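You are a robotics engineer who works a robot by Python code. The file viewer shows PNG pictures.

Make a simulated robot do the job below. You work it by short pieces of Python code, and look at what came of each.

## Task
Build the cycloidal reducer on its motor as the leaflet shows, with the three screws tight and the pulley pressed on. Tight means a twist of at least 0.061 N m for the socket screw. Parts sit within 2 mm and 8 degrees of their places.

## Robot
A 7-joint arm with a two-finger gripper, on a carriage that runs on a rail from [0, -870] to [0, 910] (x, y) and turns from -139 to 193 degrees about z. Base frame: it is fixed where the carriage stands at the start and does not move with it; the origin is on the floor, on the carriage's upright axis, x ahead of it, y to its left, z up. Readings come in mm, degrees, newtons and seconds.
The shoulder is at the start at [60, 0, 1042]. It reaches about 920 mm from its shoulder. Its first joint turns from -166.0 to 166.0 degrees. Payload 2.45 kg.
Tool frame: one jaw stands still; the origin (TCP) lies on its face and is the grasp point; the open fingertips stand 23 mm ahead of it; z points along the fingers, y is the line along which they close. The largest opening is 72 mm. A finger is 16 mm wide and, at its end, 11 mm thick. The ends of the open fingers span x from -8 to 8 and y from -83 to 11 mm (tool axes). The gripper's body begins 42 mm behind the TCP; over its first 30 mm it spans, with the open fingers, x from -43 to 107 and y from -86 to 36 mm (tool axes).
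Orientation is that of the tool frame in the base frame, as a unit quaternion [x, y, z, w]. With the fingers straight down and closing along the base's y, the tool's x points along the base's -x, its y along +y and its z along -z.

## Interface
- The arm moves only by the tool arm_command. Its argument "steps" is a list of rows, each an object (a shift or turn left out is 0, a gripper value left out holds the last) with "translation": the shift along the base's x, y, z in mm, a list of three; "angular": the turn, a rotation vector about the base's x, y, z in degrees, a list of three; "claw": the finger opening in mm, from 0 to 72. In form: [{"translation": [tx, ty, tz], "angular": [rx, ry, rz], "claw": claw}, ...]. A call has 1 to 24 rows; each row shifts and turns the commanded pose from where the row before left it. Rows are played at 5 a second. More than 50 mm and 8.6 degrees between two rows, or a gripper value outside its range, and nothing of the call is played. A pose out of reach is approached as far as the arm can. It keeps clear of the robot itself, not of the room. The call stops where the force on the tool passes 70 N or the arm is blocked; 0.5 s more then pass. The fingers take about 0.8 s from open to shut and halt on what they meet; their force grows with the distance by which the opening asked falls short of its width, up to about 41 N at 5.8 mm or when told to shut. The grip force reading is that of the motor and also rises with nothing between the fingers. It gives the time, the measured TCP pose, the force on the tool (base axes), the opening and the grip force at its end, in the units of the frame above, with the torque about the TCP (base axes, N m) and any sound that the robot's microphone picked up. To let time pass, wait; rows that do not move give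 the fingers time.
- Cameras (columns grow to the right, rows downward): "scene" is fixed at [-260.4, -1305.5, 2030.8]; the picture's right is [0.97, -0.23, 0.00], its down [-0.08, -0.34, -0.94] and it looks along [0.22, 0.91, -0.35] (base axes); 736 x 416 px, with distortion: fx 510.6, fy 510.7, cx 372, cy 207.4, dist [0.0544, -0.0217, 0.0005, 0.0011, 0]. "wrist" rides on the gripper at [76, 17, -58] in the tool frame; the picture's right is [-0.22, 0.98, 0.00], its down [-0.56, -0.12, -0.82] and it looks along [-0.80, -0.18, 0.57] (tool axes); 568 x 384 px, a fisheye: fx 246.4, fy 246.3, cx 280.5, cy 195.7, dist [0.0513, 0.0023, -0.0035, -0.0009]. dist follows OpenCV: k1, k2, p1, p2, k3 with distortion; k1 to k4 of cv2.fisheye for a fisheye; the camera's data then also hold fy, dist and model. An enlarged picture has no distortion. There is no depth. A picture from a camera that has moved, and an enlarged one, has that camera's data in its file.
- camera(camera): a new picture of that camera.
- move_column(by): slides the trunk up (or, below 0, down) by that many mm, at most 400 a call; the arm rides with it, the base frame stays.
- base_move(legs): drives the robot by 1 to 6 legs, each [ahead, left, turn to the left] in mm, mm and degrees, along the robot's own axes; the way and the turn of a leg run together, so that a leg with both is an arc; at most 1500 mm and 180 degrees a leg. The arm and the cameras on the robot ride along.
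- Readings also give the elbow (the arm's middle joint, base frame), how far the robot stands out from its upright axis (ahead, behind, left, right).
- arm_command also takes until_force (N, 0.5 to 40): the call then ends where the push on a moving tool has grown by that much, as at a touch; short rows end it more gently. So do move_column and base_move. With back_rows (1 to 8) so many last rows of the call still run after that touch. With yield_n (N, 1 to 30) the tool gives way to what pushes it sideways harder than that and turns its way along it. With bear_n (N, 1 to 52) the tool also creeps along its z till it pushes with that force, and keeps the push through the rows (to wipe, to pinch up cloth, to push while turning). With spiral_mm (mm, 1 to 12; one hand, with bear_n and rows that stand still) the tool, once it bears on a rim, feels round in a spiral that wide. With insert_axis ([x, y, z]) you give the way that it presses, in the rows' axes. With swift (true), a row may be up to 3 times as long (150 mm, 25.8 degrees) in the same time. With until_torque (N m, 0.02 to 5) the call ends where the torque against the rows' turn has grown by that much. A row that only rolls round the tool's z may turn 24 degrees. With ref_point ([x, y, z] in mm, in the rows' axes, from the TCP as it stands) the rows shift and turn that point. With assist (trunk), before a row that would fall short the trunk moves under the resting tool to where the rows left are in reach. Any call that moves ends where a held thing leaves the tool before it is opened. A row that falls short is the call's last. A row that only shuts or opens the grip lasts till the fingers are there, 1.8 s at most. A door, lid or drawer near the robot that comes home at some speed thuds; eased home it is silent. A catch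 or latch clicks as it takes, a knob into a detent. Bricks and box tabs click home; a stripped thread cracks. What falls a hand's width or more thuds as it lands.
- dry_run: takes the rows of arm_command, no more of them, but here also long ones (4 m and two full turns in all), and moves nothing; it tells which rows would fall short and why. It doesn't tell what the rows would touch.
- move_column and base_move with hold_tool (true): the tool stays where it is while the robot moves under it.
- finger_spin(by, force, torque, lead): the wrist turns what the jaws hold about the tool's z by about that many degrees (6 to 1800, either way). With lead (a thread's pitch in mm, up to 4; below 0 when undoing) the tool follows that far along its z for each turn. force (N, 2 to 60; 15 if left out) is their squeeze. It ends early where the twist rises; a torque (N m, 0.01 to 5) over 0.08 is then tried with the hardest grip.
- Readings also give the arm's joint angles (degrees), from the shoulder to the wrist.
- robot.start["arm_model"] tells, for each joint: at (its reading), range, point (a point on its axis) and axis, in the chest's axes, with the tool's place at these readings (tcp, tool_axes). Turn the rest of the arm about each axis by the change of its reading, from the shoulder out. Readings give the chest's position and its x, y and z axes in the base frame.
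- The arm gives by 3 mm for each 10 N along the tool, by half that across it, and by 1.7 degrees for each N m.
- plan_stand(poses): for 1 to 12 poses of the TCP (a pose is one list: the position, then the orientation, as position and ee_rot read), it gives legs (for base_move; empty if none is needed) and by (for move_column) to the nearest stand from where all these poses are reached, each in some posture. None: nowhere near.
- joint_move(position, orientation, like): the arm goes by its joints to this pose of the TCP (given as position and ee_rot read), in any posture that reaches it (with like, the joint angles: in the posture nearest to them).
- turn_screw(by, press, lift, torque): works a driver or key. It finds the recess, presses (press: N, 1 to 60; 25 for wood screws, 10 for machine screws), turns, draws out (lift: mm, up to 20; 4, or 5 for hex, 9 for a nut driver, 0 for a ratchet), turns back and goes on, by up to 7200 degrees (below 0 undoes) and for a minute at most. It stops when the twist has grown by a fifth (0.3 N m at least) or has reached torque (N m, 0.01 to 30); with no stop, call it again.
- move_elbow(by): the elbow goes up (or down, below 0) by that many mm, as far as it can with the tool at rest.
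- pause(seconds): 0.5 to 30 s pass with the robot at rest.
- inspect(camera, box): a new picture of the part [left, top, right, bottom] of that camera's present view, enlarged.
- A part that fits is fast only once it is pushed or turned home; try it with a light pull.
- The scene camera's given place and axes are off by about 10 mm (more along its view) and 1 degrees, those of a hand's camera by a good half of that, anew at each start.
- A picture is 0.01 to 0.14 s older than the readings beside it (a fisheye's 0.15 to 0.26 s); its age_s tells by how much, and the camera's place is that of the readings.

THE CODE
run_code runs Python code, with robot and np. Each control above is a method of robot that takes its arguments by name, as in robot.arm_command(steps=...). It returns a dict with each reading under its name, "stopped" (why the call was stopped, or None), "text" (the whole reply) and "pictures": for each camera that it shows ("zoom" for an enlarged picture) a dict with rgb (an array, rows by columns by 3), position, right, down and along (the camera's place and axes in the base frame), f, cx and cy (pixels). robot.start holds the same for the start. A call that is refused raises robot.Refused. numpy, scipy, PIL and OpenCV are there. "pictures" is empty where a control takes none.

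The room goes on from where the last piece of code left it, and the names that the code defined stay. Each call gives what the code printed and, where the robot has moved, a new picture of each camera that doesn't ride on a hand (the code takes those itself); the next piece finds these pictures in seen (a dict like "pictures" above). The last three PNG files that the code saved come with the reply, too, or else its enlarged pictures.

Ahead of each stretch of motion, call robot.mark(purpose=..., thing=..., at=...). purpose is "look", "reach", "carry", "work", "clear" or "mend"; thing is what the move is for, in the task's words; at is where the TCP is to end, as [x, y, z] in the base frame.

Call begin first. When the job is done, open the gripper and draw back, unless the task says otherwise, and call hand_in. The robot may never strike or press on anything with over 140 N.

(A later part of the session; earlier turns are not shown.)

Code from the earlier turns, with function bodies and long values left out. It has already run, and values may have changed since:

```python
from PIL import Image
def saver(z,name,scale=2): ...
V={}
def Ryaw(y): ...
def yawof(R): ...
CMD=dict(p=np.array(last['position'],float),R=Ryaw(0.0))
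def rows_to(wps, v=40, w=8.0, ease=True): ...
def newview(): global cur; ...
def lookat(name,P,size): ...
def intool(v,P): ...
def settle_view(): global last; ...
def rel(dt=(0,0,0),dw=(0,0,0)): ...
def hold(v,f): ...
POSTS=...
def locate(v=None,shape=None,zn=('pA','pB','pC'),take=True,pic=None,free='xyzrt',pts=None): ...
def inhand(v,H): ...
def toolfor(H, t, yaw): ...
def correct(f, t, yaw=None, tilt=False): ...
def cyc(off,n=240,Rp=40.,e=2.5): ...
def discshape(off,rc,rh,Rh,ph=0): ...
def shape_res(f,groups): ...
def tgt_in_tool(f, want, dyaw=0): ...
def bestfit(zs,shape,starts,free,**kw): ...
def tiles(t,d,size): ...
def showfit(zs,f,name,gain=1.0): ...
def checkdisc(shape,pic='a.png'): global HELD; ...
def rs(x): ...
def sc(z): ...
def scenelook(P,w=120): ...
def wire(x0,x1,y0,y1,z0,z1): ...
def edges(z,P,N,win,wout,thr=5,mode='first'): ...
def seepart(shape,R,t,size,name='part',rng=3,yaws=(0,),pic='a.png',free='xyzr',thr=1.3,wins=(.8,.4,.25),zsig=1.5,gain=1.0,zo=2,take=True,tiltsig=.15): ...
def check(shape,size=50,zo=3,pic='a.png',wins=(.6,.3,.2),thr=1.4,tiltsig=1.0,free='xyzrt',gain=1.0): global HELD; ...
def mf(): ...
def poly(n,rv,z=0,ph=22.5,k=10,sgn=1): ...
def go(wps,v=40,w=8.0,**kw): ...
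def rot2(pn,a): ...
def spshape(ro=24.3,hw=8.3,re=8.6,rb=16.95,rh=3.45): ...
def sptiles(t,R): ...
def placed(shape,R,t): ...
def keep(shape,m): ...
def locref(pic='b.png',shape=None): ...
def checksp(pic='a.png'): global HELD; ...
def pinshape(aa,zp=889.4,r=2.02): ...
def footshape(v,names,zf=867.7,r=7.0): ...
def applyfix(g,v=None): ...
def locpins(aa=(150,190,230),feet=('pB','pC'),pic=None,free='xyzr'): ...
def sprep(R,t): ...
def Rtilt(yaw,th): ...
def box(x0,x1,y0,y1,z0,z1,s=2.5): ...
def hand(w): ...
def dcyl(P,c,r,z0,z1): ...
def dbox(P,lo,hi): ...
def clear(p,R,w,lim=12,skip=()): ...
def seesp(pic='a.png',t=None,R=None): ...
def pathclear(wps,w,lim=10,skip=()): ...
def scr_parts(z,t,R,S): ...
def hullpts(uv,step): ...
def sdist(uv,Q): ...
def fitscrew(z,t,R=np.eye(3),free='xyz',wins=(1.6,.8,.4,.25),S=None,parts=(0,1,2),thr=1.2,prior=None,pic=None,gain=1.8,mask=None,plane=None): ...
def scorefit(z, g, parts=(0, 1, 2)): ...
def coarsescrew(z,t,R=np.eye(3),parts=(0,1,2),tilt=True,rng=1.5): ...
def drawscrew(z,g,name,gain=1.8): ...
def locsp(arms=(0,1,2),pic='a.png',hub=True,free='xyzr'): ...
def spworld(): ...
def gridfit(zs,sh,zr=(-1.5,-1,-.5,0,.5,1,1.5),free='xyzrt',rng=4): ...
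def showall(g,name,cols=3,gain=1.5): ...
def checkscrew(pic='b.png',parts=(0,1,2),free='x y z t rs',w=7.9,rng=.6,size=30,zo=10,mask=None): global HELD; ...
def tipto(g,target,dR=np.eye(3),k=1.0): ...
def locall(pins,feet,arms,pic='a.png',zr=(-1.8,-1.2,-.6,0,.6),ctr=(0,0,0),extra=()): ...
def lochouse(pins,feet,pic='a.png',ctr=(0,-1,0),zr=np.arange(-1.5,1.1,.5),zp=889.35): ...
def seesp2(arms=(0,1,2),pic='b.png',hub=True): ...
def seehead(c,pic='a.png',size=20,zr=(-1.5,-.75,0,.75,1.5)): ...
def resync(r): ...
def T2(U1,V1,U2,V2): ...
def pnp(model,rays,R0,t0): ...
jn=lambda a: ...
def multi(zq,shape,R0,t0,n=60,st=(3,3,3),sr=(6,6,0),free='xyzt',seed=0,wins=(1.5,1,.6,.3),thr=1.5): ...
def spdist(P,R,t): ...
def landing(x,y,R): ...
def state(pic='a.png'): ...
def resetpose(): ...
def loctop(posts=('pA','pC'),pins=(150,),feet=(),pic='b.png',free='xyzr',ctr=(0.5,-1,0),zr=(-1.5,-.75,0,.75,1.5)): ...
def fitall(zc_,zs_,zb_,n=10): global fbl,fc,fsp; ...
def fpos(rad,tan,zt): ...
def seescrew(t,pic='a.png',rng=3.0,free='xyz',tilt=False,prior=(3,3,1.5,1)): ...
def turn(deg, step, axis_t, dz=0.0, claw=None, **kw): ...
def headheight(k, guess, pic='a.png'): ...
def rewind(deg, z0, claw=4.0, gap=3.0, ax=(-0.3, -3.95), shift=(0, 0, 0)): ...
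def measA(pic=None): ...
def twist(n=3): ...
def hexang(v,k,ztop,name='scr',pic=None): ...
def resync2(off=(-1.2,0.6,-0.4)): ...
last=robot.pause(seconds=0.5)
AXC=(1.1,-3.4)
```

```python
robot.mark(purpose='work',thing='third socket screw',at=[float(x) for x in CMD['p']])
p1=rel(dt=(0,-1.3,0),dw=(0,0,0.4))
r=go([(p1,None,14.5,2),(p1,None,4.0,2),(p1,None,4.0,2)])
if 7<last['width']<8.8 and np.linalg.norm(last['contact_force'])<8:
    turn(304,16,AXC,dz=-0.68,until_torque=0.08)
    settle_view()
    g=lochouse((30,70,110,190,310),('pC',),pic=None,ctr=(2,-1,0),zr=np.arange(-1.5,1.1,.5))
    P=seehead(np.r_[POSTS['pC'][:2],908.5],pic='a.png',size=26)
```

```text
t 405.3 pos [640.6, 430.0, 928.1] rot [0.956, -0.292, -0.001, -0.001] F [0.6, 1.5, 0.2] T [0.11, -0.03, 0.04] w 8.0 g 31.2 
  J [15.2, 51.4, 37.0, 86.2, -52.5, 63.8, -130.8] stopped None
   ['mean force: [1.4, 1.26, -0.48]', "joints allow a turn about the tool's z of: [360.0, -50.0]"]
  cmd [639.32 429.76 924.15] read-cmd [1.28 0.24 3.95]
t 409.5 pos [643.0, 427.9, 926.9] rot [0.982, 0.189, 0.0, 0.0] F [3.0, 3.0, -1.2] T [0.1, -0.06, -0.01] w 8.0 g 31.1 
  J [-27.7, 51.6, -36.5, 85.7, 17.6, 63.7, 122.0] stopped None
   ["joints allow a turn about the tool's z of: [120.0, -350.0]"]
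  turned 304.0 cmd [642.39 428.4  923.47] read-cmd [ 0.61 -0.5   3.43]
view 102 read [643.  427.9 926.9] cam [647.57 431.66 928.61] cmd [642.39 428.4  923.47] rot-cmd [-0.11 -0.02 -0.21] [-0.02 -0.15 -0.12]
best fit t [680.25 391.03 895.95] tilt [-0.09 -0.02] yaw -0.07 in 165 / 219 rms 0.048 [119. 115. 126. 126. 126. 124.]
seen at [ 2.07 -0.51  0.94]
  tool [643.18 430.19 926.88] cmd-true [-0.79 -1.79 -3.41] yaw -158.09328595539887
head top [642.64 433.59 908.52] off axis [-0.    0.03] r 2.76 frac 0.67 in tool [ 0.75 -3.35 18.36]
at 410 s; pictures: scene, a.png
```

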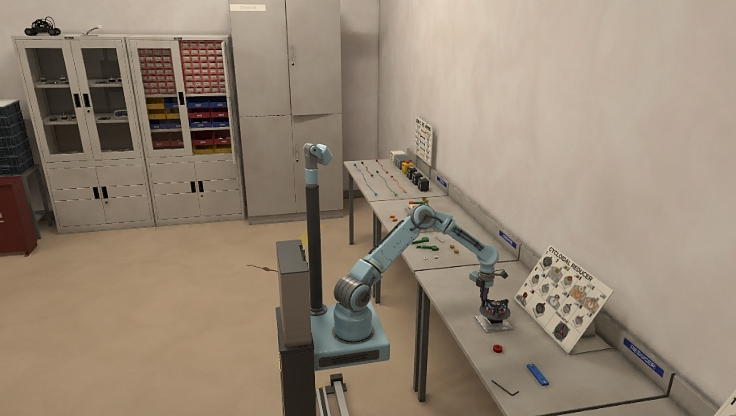

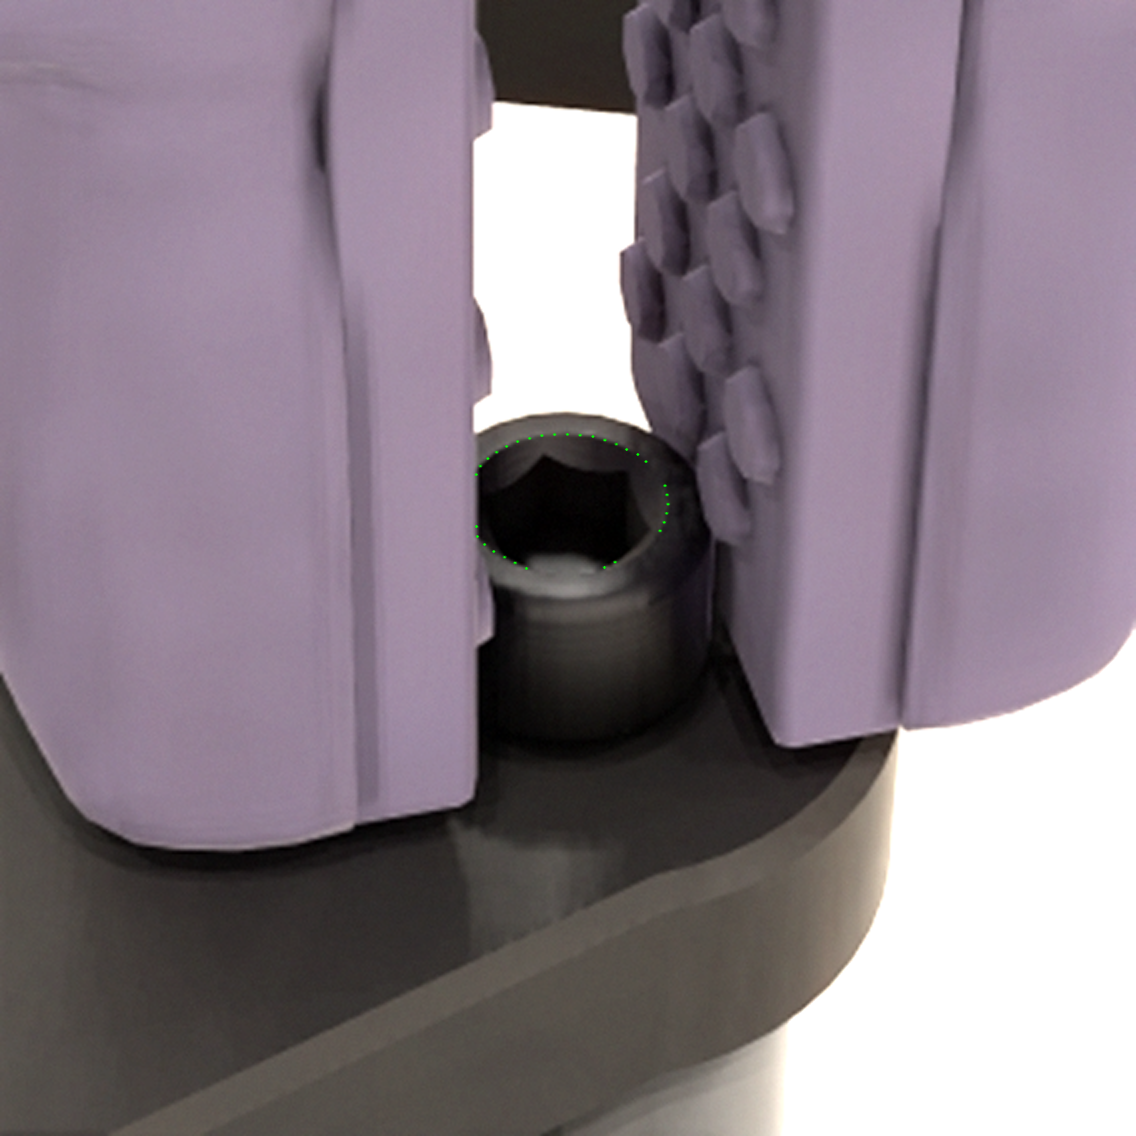

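```python
def where(pins,k,zh,feet=()):
    newview()
    g=lochouse(pins,feet,pic=None,ctr=(2,-1,0),zr=np.arange(-1.5,1.6,.75))
    return intool(cur,np.r_[POSTS[k][:2],zh])
rewind(336,923.5,claw=None,ax=AXC,shift=(0.2,0.2,0))
settle_view()
g=lochouse((30,70,110,190,150),(),pic=None,ctr=(2,-1,0),zr=np.arange(-1.5,1.6,.75))
P=seehead(np.r_[POSTS['pC'][:2],908.5],pic='a.png',size=26)
```

```text
t 415.5 pos [642.2, 428.3, 925.9] rot [1.0, -0.014, -0.005, 0.002] F [-0.3, -2.4, -0.7] T [-0.03, 0.01, 0.02] w 14.8 g 0.0 
  J [17.5, 53.5, 41.8, 85.3, -58.1, 67.2, -161.6] stopped None
   ["joints allow a turn about the tool's z of: [360.0, -10.0]"]
  cmd [641.12 428.81 923.5 ] read-cmd [ 1.08 -0.51  2.4 ]
view 103 read [642.2 428.3 926. ] cam [648.21 429.07 926.48] cmd [641.12 428.81 923.5 ] rot-cmd [-0.22  0.58  0.4 ] [-0.29  0.45  0.23]
best fit t [680.77 390.37 895.09] tilt [ 0.02 -0.01] yaw -0.11 in 66 / 99 rms 0.048 [50. 51. 51. 51. 50.]
seen at [ 2.59 -1.17  0.08]
  tool [642.54 429.79 926.15] cmd-true [-1.43 -0.99 -2.65] yaw 178.41715788058158
head top [642.65 433.58 908.25] off axis [0.01 0.02] r 2.77 frac 0.98 in tool [ 0.16 -3.88 17.88]
at 416 s; pictures: scene, a.png
```

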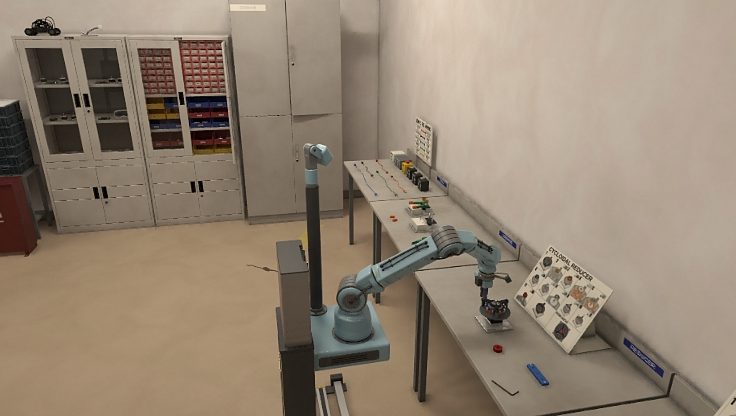

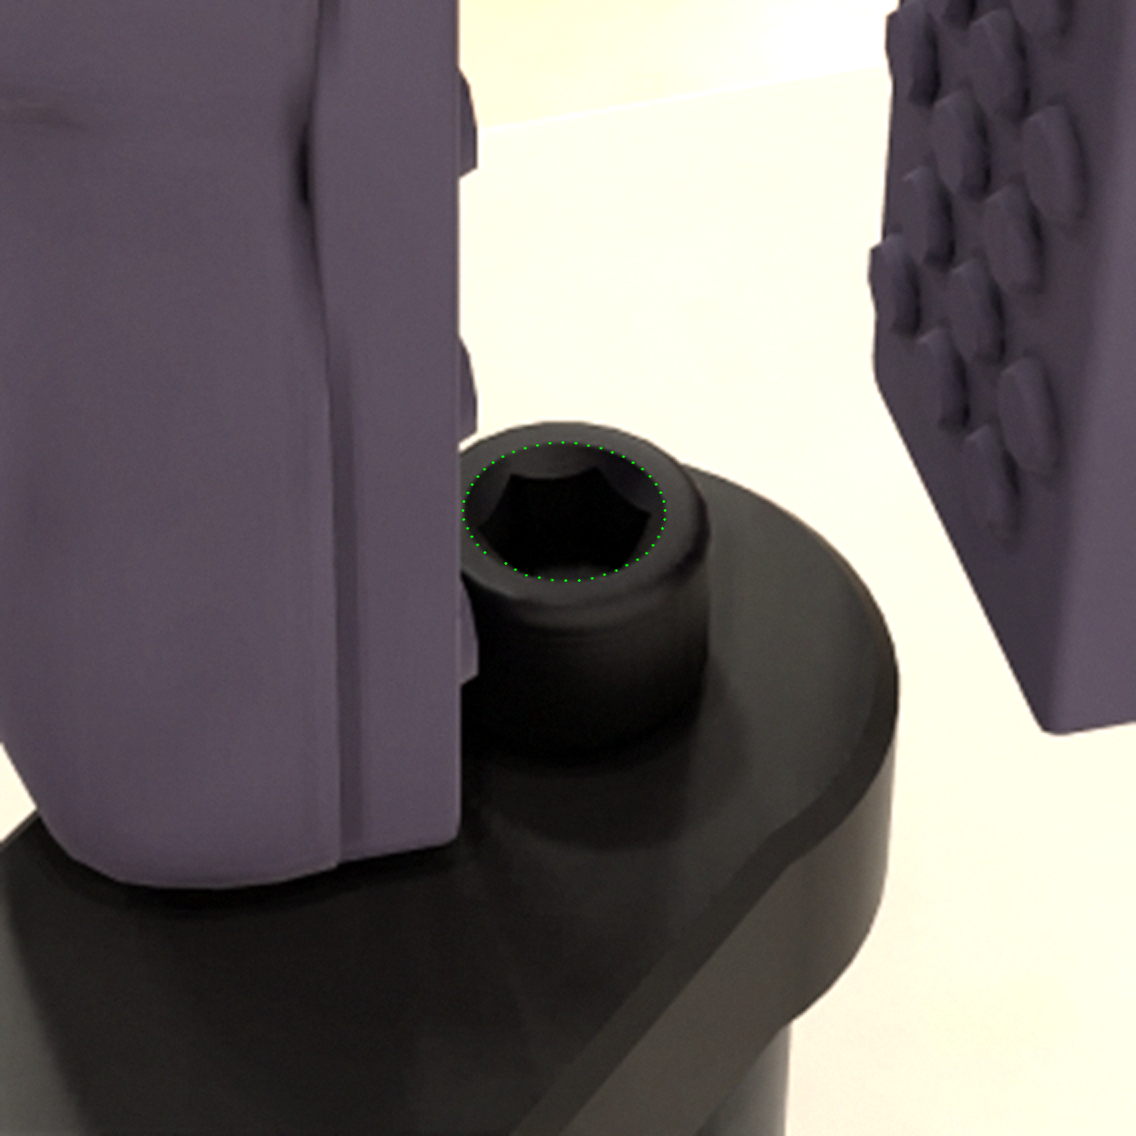

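```python
p1=rel(dt=(0,0.15,0),dw=(0,0,0.5))
r=go([(p1,None,14.5,2),(p1,None,0.0,2),(p1,None,0.0,2)])
AXC=(0.4,-3.4)
if 7<last['width']<8.8 and np.linalg.norm(last['contact_force'])<8:
    d1=turn(192,12,AXC,dz=-0.43,until_torque=0.10)
    if not last['stopped']:
        d2=turn(144,6,AXC,dz=-0.25,until_torque=0.10)
    settle_view()
```

```text
t 417.1 pos [641.7, 428.7, 926.3] rot [1.0, -0.015, -0.002, -0.002] F [1.6, 0.2, 0.4] T [-0.03, -0.05, -0.01] w 8.1 g 41.1 
  J [17.8, 53.4, 42.0, 85.6, -57.8, 66.6, -161.3] stopped None
   ['mean force: [1.86, 0.02, -0.16]', "joints allow a turn about the tool's z of: [360.0, -10.0]"]
  cmd [641.11 428.66 924.  ] read-cmd [0.59 0.04 2.3 ]
t 420.7 pos [643.5, 435.3, 926.1] rot [0.123, 0.992, 0.002, 0.002] F [2.1, 3.3, -0.1] T [-0.04, -0.04, 0.01] w 8.1 g 41.0 
  J [-5.7, 46.5, 2.2, 85.5, -16.8, 55.9, 7.9] stopped None
   ["joints allow a turn about the tool's z of: [270.0, -210.0]"]
  turned 192.0 cmd [642.84 435.24 923.57] read-cmd [0.66 0.06 2.53]
t 427.1 pos [644.0, 428.7, 925.7] rot [0.981, 0.192, -0.001, -0.002] F [-1.2, -0.9, -2.9] T [-0.02, -0.01, 0.02] w 8.1 g 40.8 
  J [-27.4, 51.7, -36.0, 85.4, 17.4, 63.9, 121.8] stopped None
   ["joints allow a turn about the tool's z of: [120.0, -350.0]"]
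  turned 144.0 cmd [642.53 428.74 923.32] read-cmd [ 1.47 -0.04  2.38]
view 104 read [644.  428.7 925.7] cam [648.23 431.69 926.47] cmd [642.53 428.74 923.32] rot-cmd [0.2  0.16 0.15] [0.17 0.23 0.08]
at 428 s; pictures: scene
```

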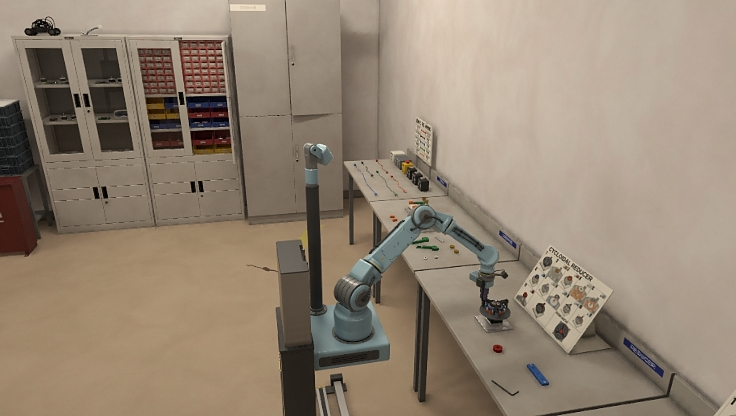

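```python
g=lochouse((30,70,110,190,310),('pC',),pic=None,ctr=(2,-1,0),zr=np.arange(-1.5,1.1,.5))
P=seehead(np.r_[POSTS['pC'][:2],907.9],pic='a.png',size=26)
print(last['torque'],last['contact_force'])
```

```text
best fit t [680.74 391.48 894.8 ] tilt [-0.07 -0.05] yaw -0.11 in 162 / 217 rms 0.049 [125. 125. 124. 124. 125. 125.]
seen at [ 2.56 -0.06 -0.21]
  tool [643.51 430.15 926.38] cmd-true [-0.98 -1.41 -3.06] yaw -157.77358291837632
head top [642.65 433.56 907.84] off axis [-0.  0.] r 2.75 frac 0.67 in tool [ 0.54 -3.38 18.56]
[0.0, 0.0, 0.06] [-0.5, -0.7, -2.3]
at 428 s; pictures: a.png
```

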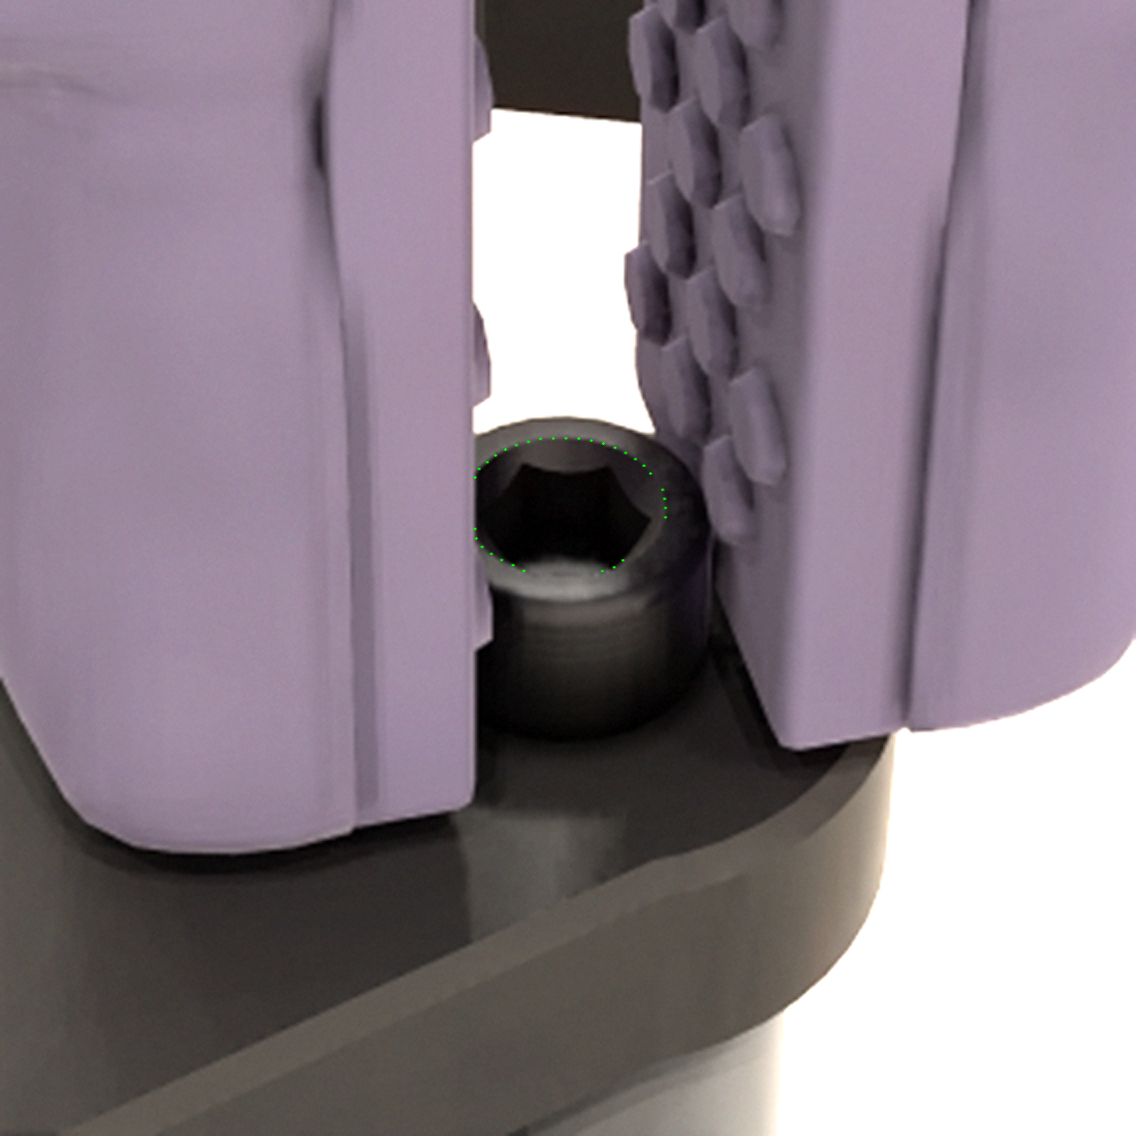

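```python
d=turn(48,4,AXC,dz=-0.05,until_torque=0.10)
tw=twist(2)
```

```text
t 432.6 pos [640.7, 429.2, 926.0] rot [0.985, -0.171, -0.004, 0.0] F [0.2, -0.2, 0.6] T [-0.02, -0.02, -0.02] w 8.1 g 40.6 
  J [-33.4, 55.9, -47.9, 85.8, 26.2, 69.9, 154.7] stopped stopped in row 11: the torque grew by the amount asked; the commanded pose is now the measured one
   ["joints allow a turn about the tool's z of: [80.0, -360.0]", 'stopped in row 11: the torque grew by the amount asked; the commanded pose is now the measured one']
  turned 41.8 cmd [640.1  428.98 923.28] read-cmd [0.6  0.22 2.72]
  twist [-0.01  0.03] F [-0.2 -0.2  0.6]
at 434 s; pictures: scene
```

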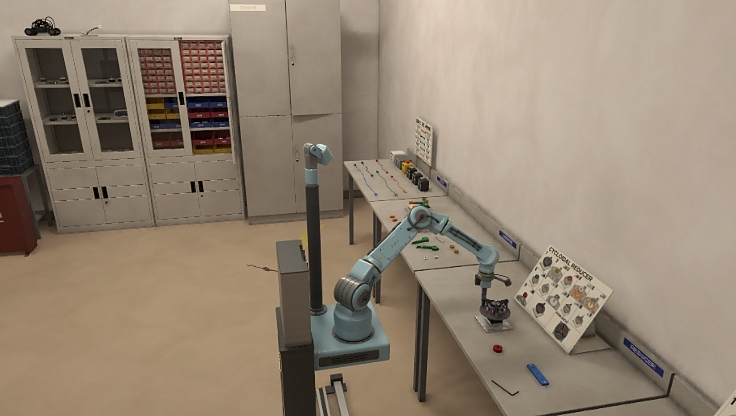

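```python
d=turn(8,4,AXC,dz=0.0)
T=np.array(last['torque']);F=np.array(last['contact_force']); a=CMD['R']@np.array([0.4,-3.4,0])/1000
print('twist at end',(T-np.cross(a,F))[2])
settle_view(); print(last['torque'],last['contact_force'])
g=lochouse((30,70,190,150),(),pic=None,ctr=(2,-1,0),zr=np.arange(-1.5,1.1,.5))
P=seehead(np.r_[POSTS['pC'][:2],907.9],pic='a.png',size=26)
```

```text
t 434.9 pos [640.3, 429.4, 926.0] rot [0.971, -0.238, -0.004, -0.001] F [0.1, 0.1, 3.0] T [0.0, 0.02, 0.05] w 8.1 g 40.7 
  J [-34.4, 56.8, -49.9, 85.8, 27.7, 71.4, 160.9] stopped None
   ["joints allow a turn about the tool's z of: [70.0, -360.0]"]
  turned 8.0 cmd [639.69 429.22 923.28] read-cmd [0.61 0.18 2.72]
twist at end 0.05008776975994011
view 105 read [640.3 429.4 926. ] cam [645.66 428.14 927.54] cmd [639.69 429.22 923.28] rot-cmd [0.22 0.42 0.3 ] [0.09 0.36 0.21]
[0.0, 0.01, 0.06] [-0.2, 0.3, 2.2]
best fit t [680.34 389.74 895.34] tilt [-0.27  0.02] yaw 0.10 in 82 / 104 rms 0.057 [51. 59. 58. 57. 57. 58.]
seen at [ 2.16 -1.8   0.33]
  tool [640.88 430.48 926.61] cmd-true [-1.19 -1.26 -3.33] yaw 152.31562840109498
head top [642.64 433.55 907.83] off axis [-0.01 -0.01] r 2.77 frac 0.77 in tool [ 0.31 -3.47 18.79]
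at 435 s; pictures: scene, a.png
```

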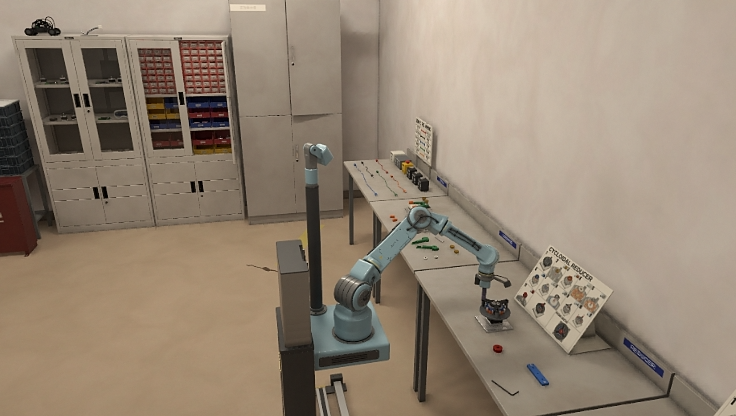

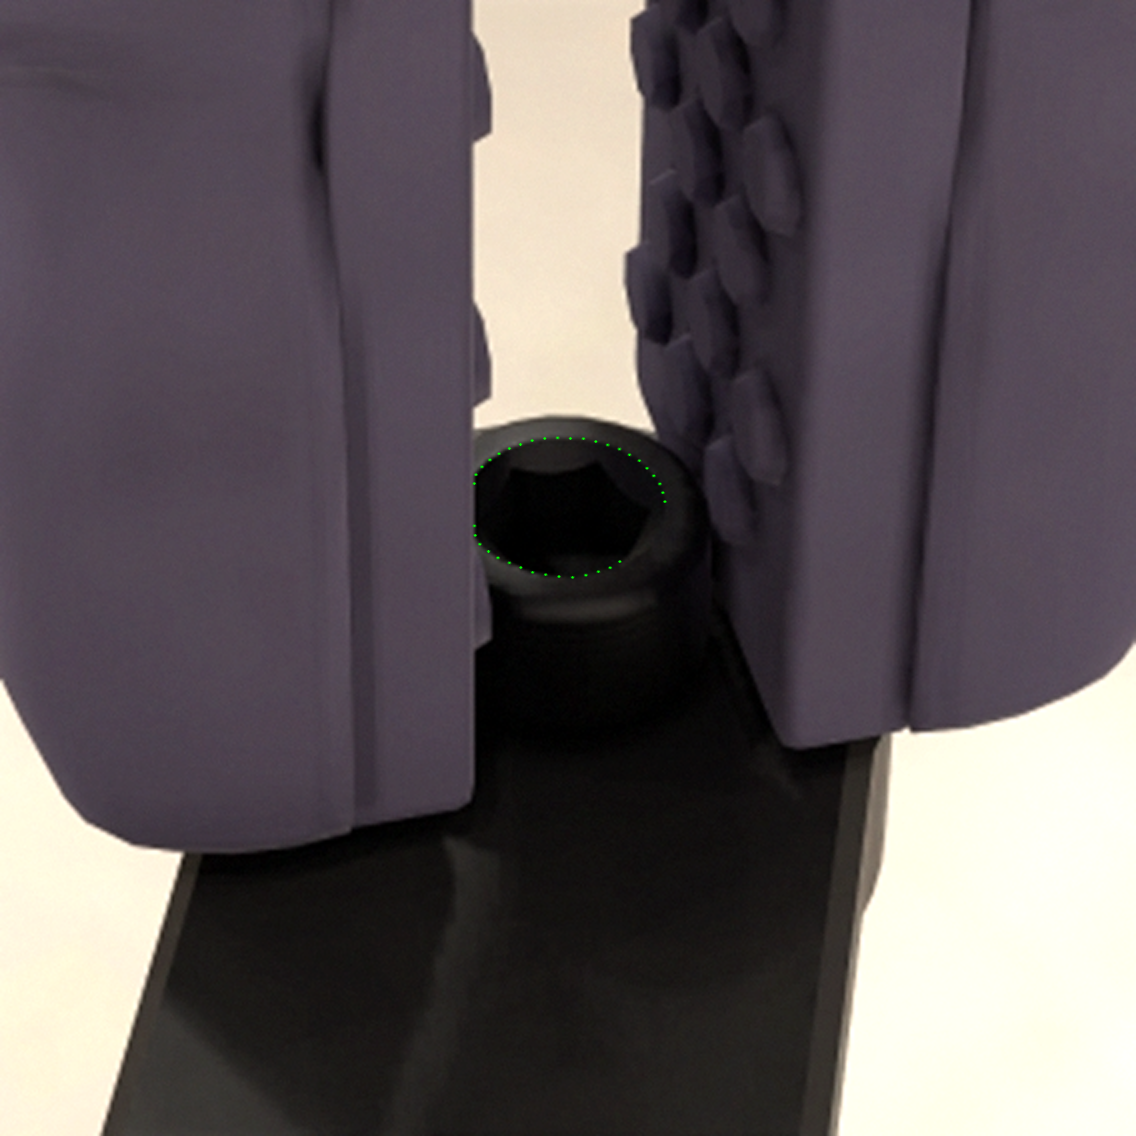

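```python
print(robot.dry_run(steps=[dict(angular=[0,0,-4.]) for i in range(12)])['text'])
d=turn(24,4,AXC,dz=0.0,until_torque=0.15)
T=np.array(last['torque']);F=np.array(last['contact_force']); a=CMD['R']@np.array([0.4,-3.4,0])/1000
print('twist at end',(T-np.cross(a,F))[2])
settle_view(); print(last['torque'],last['contact_force'])
z=lookat('scr',np.r_[POSTS['pC'][:2],906],26); saver(z,'a.png')
```

```text
every row is in reach
t 437.3 pos [639.8, 431.8, 926.8] rot [0.901, -0.435, -0.004, -0.002] F [-0.3, 0.3, 2.4] T [-0.01, 0.05, -0.02] w 8.1 g 41.5 
  J [-40.6, 65.1, -66.0, 86.3, 37.8, 83.7, 172.2] stopped None
   ["joints allow a turn about the tool's z of: [50.0, -360.0]"]
  turned 24.0 cmd [638.71 430.25 923.28] read-cmd [1.09 1.55 3.52]
twist at end -0.02141198720921542
view 106 read [639.7 431.8 926.8] cam [644.55 428.63 926.47] cmd [638.71 430.25 923.28] rot-cmd [0.36 0.21 0.3 ] [0.37 0.05 0.2 ]
[0.03, 0.02, -0.02] [-0.2, 0.3, 4.2]
at 438 s; pictures: scene, a.png
```

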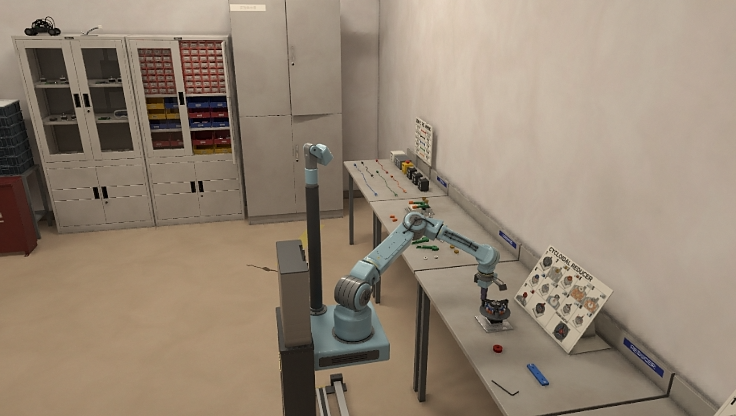

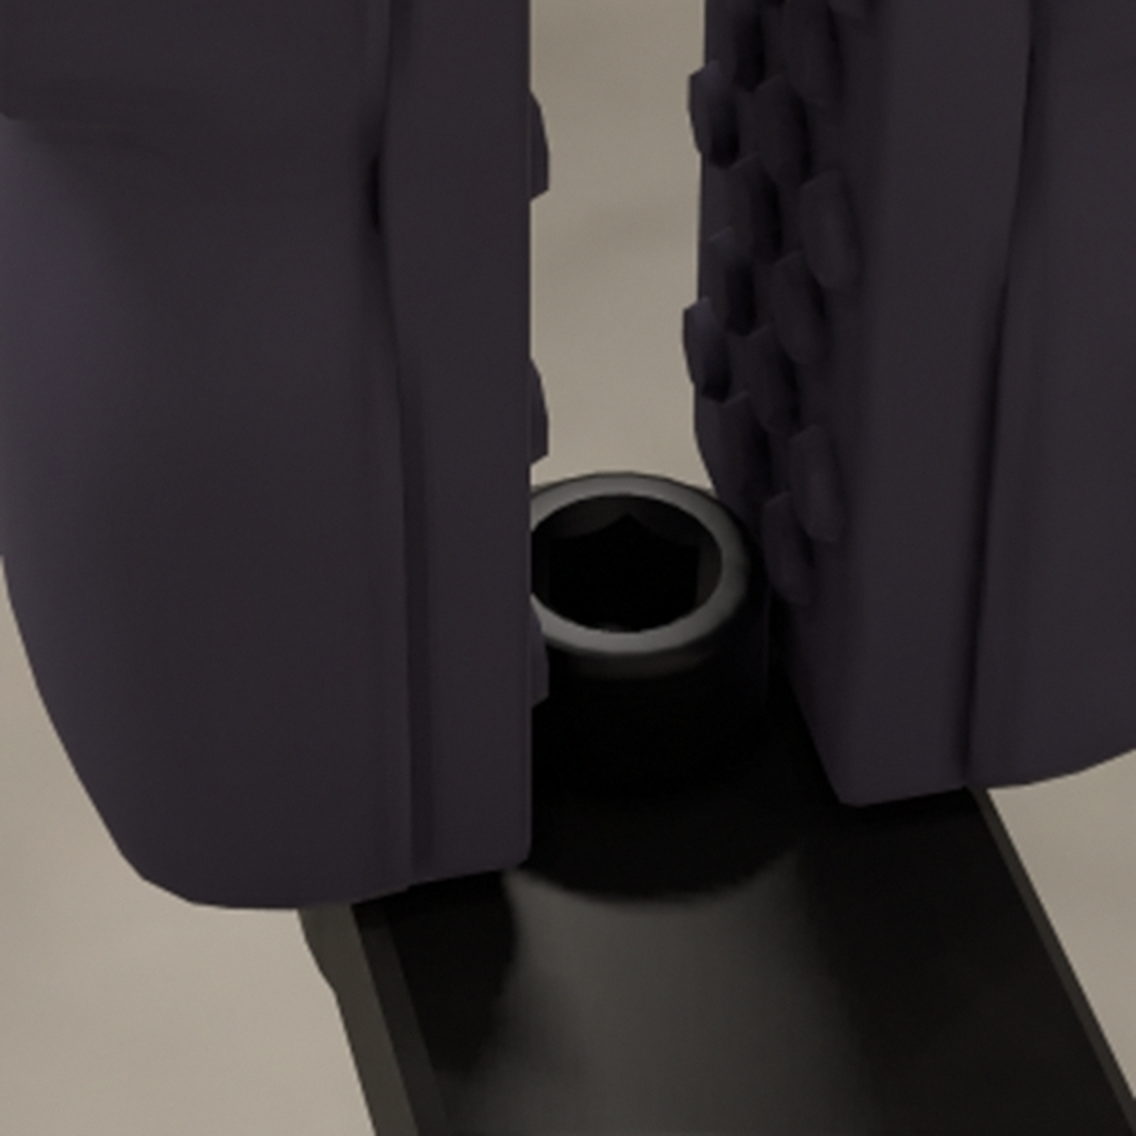

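```python
rewind(96,CMD['p'][2]+0.8,claw=None,ax=AXC,shift=(0,0,0))
settle_view()
g=lochouse((30,70,110,310),('pC',),pic=None,ctr=(2,-1,0),zr=np.arange(-1.5,1.6,.75))
P=seehead(np.r_[POSTS['pC'][:2],907.8],pic='a.png',size=26)
for v in (103,104,105,cur):
    try: hexang(v,'pC',907.85)
    except Exception as e: print(v,e)
```

```text
t 440.6 pos [645.5, 428.3, 927.7] rot [0.926, 0.377, -0.001, 0.004] F [-0.5, -0.4, 1.4] T [0.01, 0.01, 0.02] w 13.8 g 0.0 
  J [-31.6, 54.7, -44.2, 85.1, 23.2, 67.7, 94.0] stopped None
   ["joints allow a turn about the tool's z of: [140.0, -330.0]"]
  cmd [643.71 429.32 924.08] read-cmd [ 1.79 -1.02  3.62]
view 107 read [645.5 428.2 927.7] cam [649.39 432.05 925.62] cmd [643.71 429.32 924.08] rot-cmd [-0.47 -0.07  0.15] [-0.36 -0.02 -0.13]
best fit t [680.72 391.91 896.09] tilt [ 0.08 -0.03] yaw -0.17 in 115 / 170 rms 0.054 [79. 84. 81. 80. 80.]
seen at [2.54 0.37 1.08]
  tool [644.81 429.69 925.54] cmd-true [-1.1  -0.37 -1.47] yaw -135.6644908240457
head top [642.8  433.29 907.36] off axis [ 0.15 -0.27] r 2.76 frac 1.00 in tool [ 1.18 -4.09 18.15]
view 103 corner at 22.0 (world), 23.6 from the hand; fit 0.059; frac 0.98
view 104 corner at 37.0 (world), 14.8 from the hand; fit 0.058; frac 0.73
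view 105 corner at 55.0 (world), 22.7 from the hand; fit 0.053; frac 0.83
view 107 corner at 51.5 (world), 7.2 from the hand; fit 0.043; frac 1.00
at 441 s; pictures: scene, a.png
```

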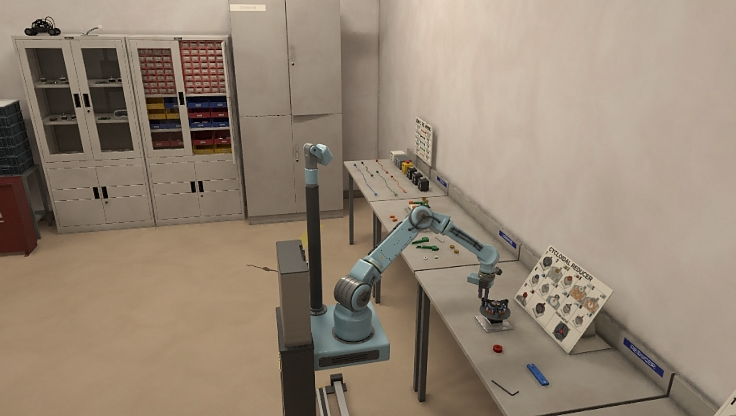

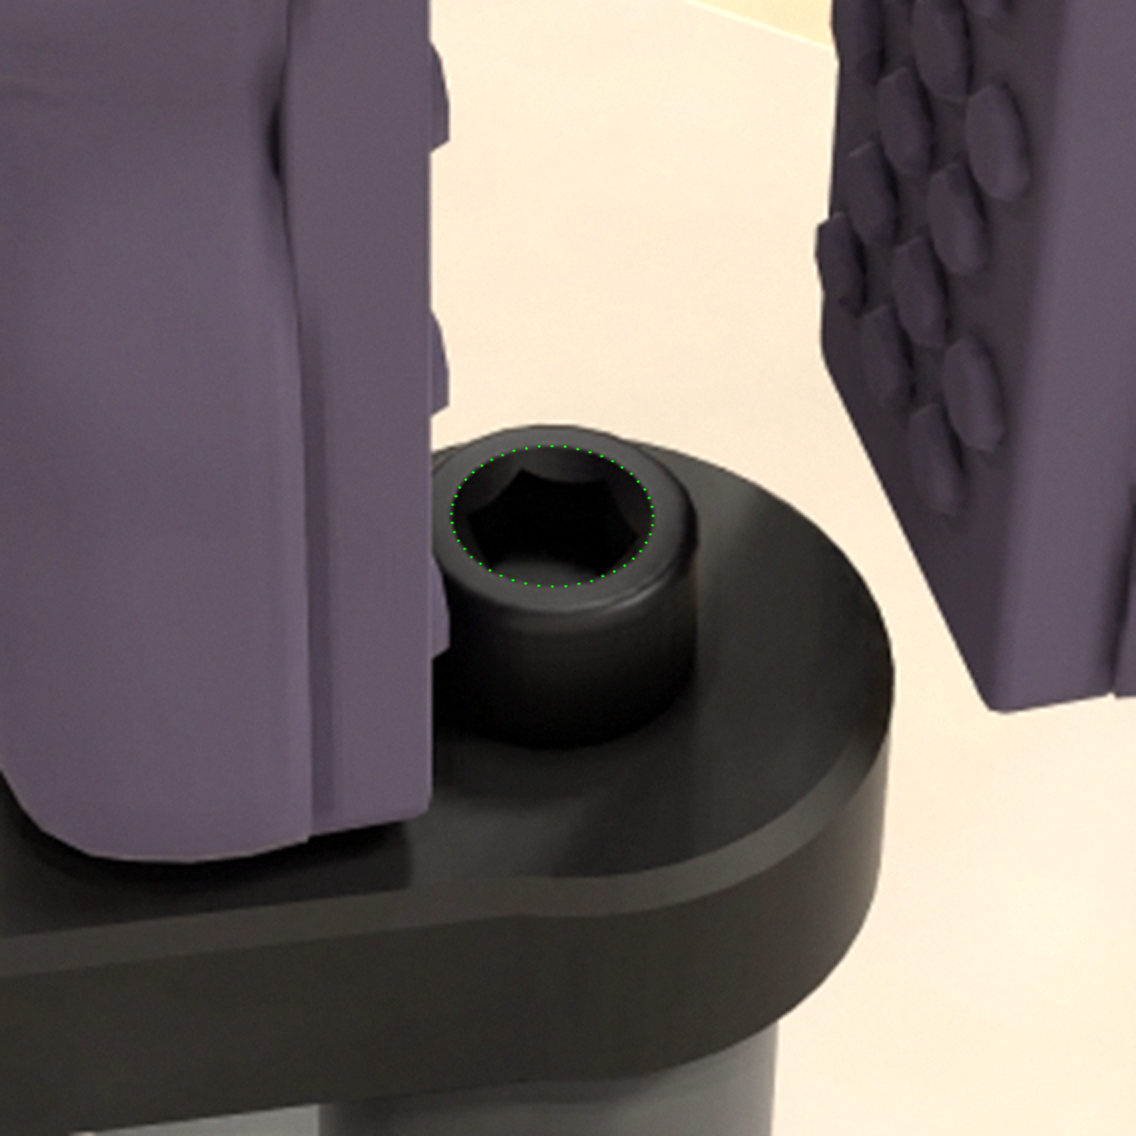

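```python
p1=rel(dt=(0,-0.2,0),dw=(0,0,0.4))
r=go([(p1,None,14.5,2),(p1,None,0.0,2),(p1,None,0.0,2)])
T0=twist(2)
d=turn(45,3,(0.8,-3.4),dz=0.0,until_torque=0.11)
settle_view(); print(last['torque'],last['contact_force'])
g=lochouse((30,70,110,190,310),('pC',),pic=None,ctr=(2,-1,0),zr=np.arange(-1.5,1.6,.75))
P=seehead(np.r_[POSTS['pC'][:2],907.8],pic='a.png',size=26)
_=hexang(cur,'pC',907.85)
```

```text
t 442.2 pos [643.6, 429.1, 926.2] rot [0.926, 0.377, -0.002, 0.003] F [-2.7, 0.8, 0.4] T [0.05, 0.08, 0.09] w 7.9 g 40.9 
  J [-31.6, 54.6, -44.2, 85.2, 23.2, 67.7, 94.0] stopped None
   ['mean force: [-2.23, 0.93, -0.03]', "joints allow a turn about the tool's z of: [140.0, -330.0]"]
  cmd [643.57 429.47 924.48] read-cmd [ 0.03 -0.37  1.72]
  twist [0.03 0.05] F [-0.5  1.5  0.3]
t 444.1 pos [643.7, 429.2, 926.3] rot [0.935, 0.355, -0.003, 0.003] F [-1.0, 0.5, -0.4] T [-0.07, -0.05, 0.03] w 7.9 g 41.4 
  J [-32.0, 54.9, -44.9, 85.1, 23.6, 68.3, 96.2] stopped stopped in row 3: the torque grew by the amount asked; the commanded pose is now the measured one
   ["joints allow a turn about the tool's z of: [140.0, -330.0]", 'stopped in row 3: the torque grew by the amount asked; the commanded pose is now the measured one']
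  turned 2.7 cmd [643.43 429.38 924.48] read-cmd [ 0.27 -0.18  1.82]
view 108 read [643.7 429.2 926.3] cam [647.82 431.67 925.49] cmd [643.43 429.38 924.48] rot-cmd [-0.44  0.2   0.3 ] [-0.33  0.25  0.16]
[0.04, -0.1, 0.02] [0.1, 0.8, 0.7]
best fit t [679.96 391.54 894.99] tilt [-0.11 -0.13] yaw -0.02 in 143 / 204 rms 0.041 [ 93. 116. 118. 118. 117.]
seen at [ 1.78  0.   -0.02]
  tool [644.04 430.36 926.07] cmd-true [-0.61 -0.97 -1.59] yaw -138.31881683635848
head top [642.67 433.52 907.79] off axis [ 0.02 -0.04] r 2.76 frac 0.79 in tool [ 1.22 -3.26 18.27]
view 108 corner at 48.5 (world), 6.8 from the hand; fit 0.052; frac 0.81
at 445 s; pictures: scene, a.png
```

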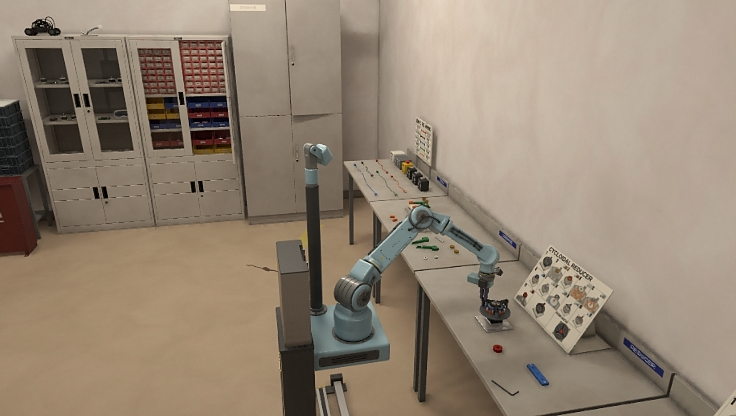

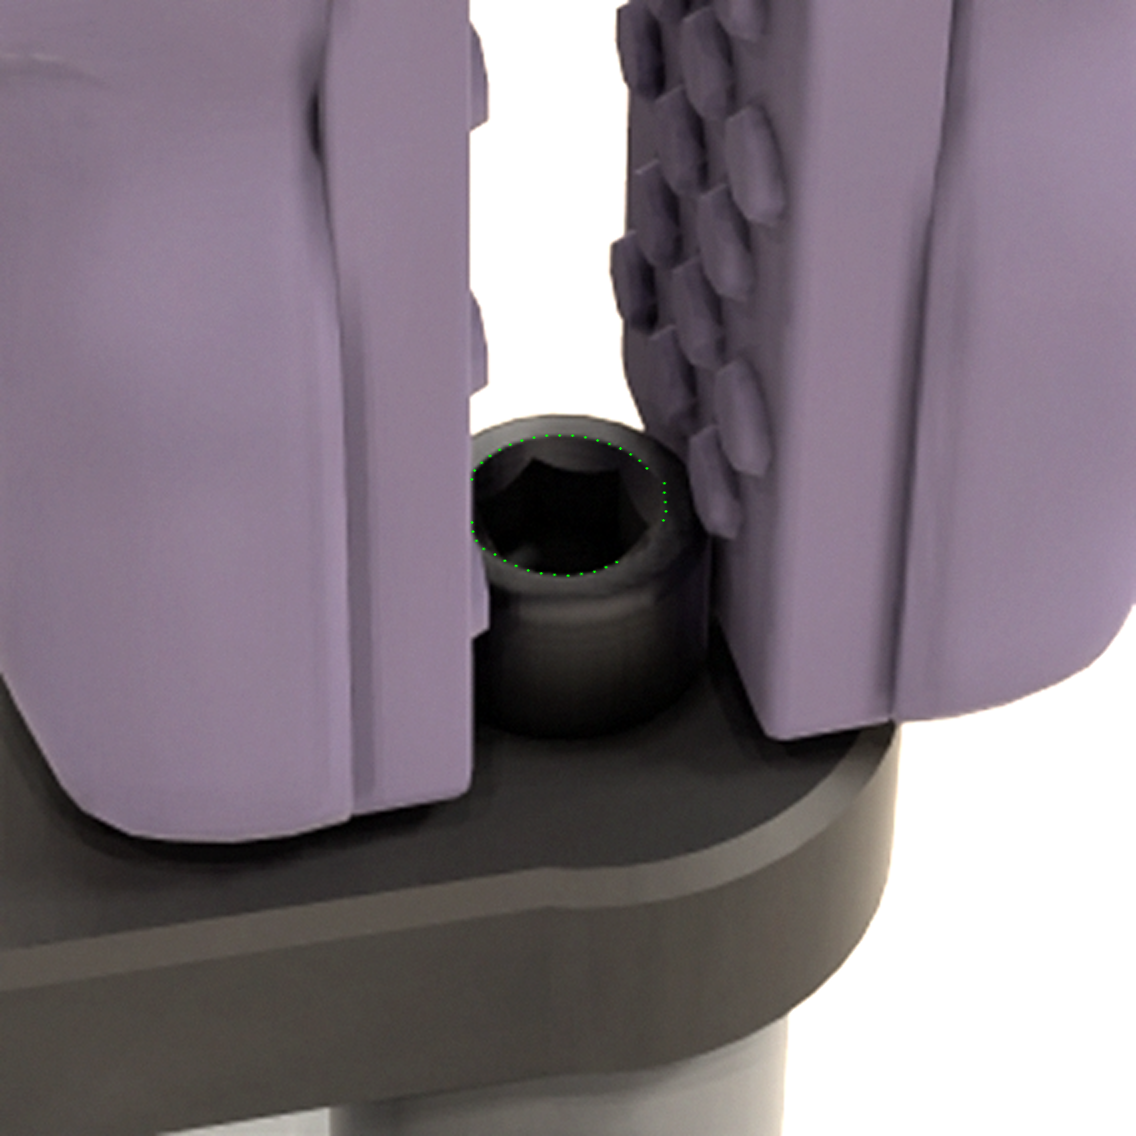

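```python
robot.mark(purpose='clear',thing='third socket screw',at=[float(x) for x in rel(dt=(0,3,0),dw=(0,0,16))])
r=go([(rel(dt=(0,0.3,0),dw=(0,0,0.3)),None,15,2),(rel(dt=(0,3,0),dw=(0,0,3)),None,15,4),(rel(dt=(0,3,0),dw=(0,0,16)),None,15,7)])
resync2(off=(-0.6,-0.6,-0.3))
YB=160
PB=np.r_[POSTS['pB'][:2],911.3]-Ryaw(YB)@np.array([0.5,-7.0,16.5+12])+[-1.0,-0.8,-0.4]
p0=CMD['p'].copy(); y0=yawof(CMD['R']); print(y0,PB)
n=36; wps=[]
for i in range(1,n+1):
    s=i/n; e=s*s*(3-2*s)
    wps.append((p0+(PB-p0)*e+[-14*np.sin(np.pi*e),0,9*np.sin(np.pi*s)],y0+(YB-y0)*s,15,40))
rows,_,_=rows_to(wps,40,8.5); print(len(rows))
pathclear(wps,15,9)
robot.mark(purpose='reach',thing='first socket screw',at=[float(x) for x in PB-[0,0,12]])
r=go(wps,w=8.5)
settle_view()
Image.fromarray(V[cur]['raw']['rgb']).resize((1136,768)).save('c.png')
g=lochouse((270,310,350,230,190),('pB',),pic='b.png',ctr=(2,-1,0),zr=np.arange(-1.5,1.6,.75))
P=seehead(np.r_[POSTS['pB'][:2],911.3],pic='a.png',size=26)
```

```text
t 446.0 pos [646.7, 426.3, 940.4] rot [0.935, 0.355, -0.003, 0.002] F [0.7, 0.6, 0.1] T [0.01, -0.01, 0.0] w 14.3 g 0.0 
  J [-31.8, 53.9, -45.4, 84.0, 21.7, 70.5, 96.1] stopped None
   ["joints allow a turn about the tool's z of: [140.0, -330.0]"]
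  cmd [645.41 427.13 940.48] read-cmd [ 1.29 -0.83 -0.08]
-138.56924511519713 [655.69 332.55 939.4 ]
36
('f1', 'scrB') (6.3, array([656., 333., 939.]))
('f2', 'scrB') (5.6, array([656., 333., 939.]))
t 454.1 pos [655.2, 333.1, 941.6] rot [0.985, -0.171, -0.006, 0.003] F [-0.3, 0.3, 0.6] T [0.0, 0.01, 0.0] w 14.3 g 0.1 
  J [20.3, 50.3, 30.5, 82.0, -46.1, 65.9, -160.7] stopped None
   ["joints allow a turn about the tool's z of: [360.0, -20.0]"]
  cmd [655.69 332.55 939.4 ] read-cmd [-0.49  0.55  2.2 ]
view 109 read [655.1 333.3 941.9] cam [660.91 333.68 942.65] cmd [655.69 332.55 939.4 ] rot-cmd [-0.11  0.72  0.08] [-0.15  0.68 -0.02]
best fit t [680.26 389.71 896.88] tilt [0.04 0.33] yaw -0.19 in 87 / 129 rms 0.048 [65. 64. 66. 65. 68.]
seen at [ 2.08 -1.82  1.86]
  tool [655.85 335.28 940.33] cmd-true [-0.16 -2.73 -0.93] yaw 160.21968248279993
head top [659.54 339.74 910.99] off axis [-0.01 -0.02] r 2.75 frac 0.88 in tool [ 2.11 -5.6  29.3 ]
at 455 s; pictures: scene, c.png, b.png, a.png
```

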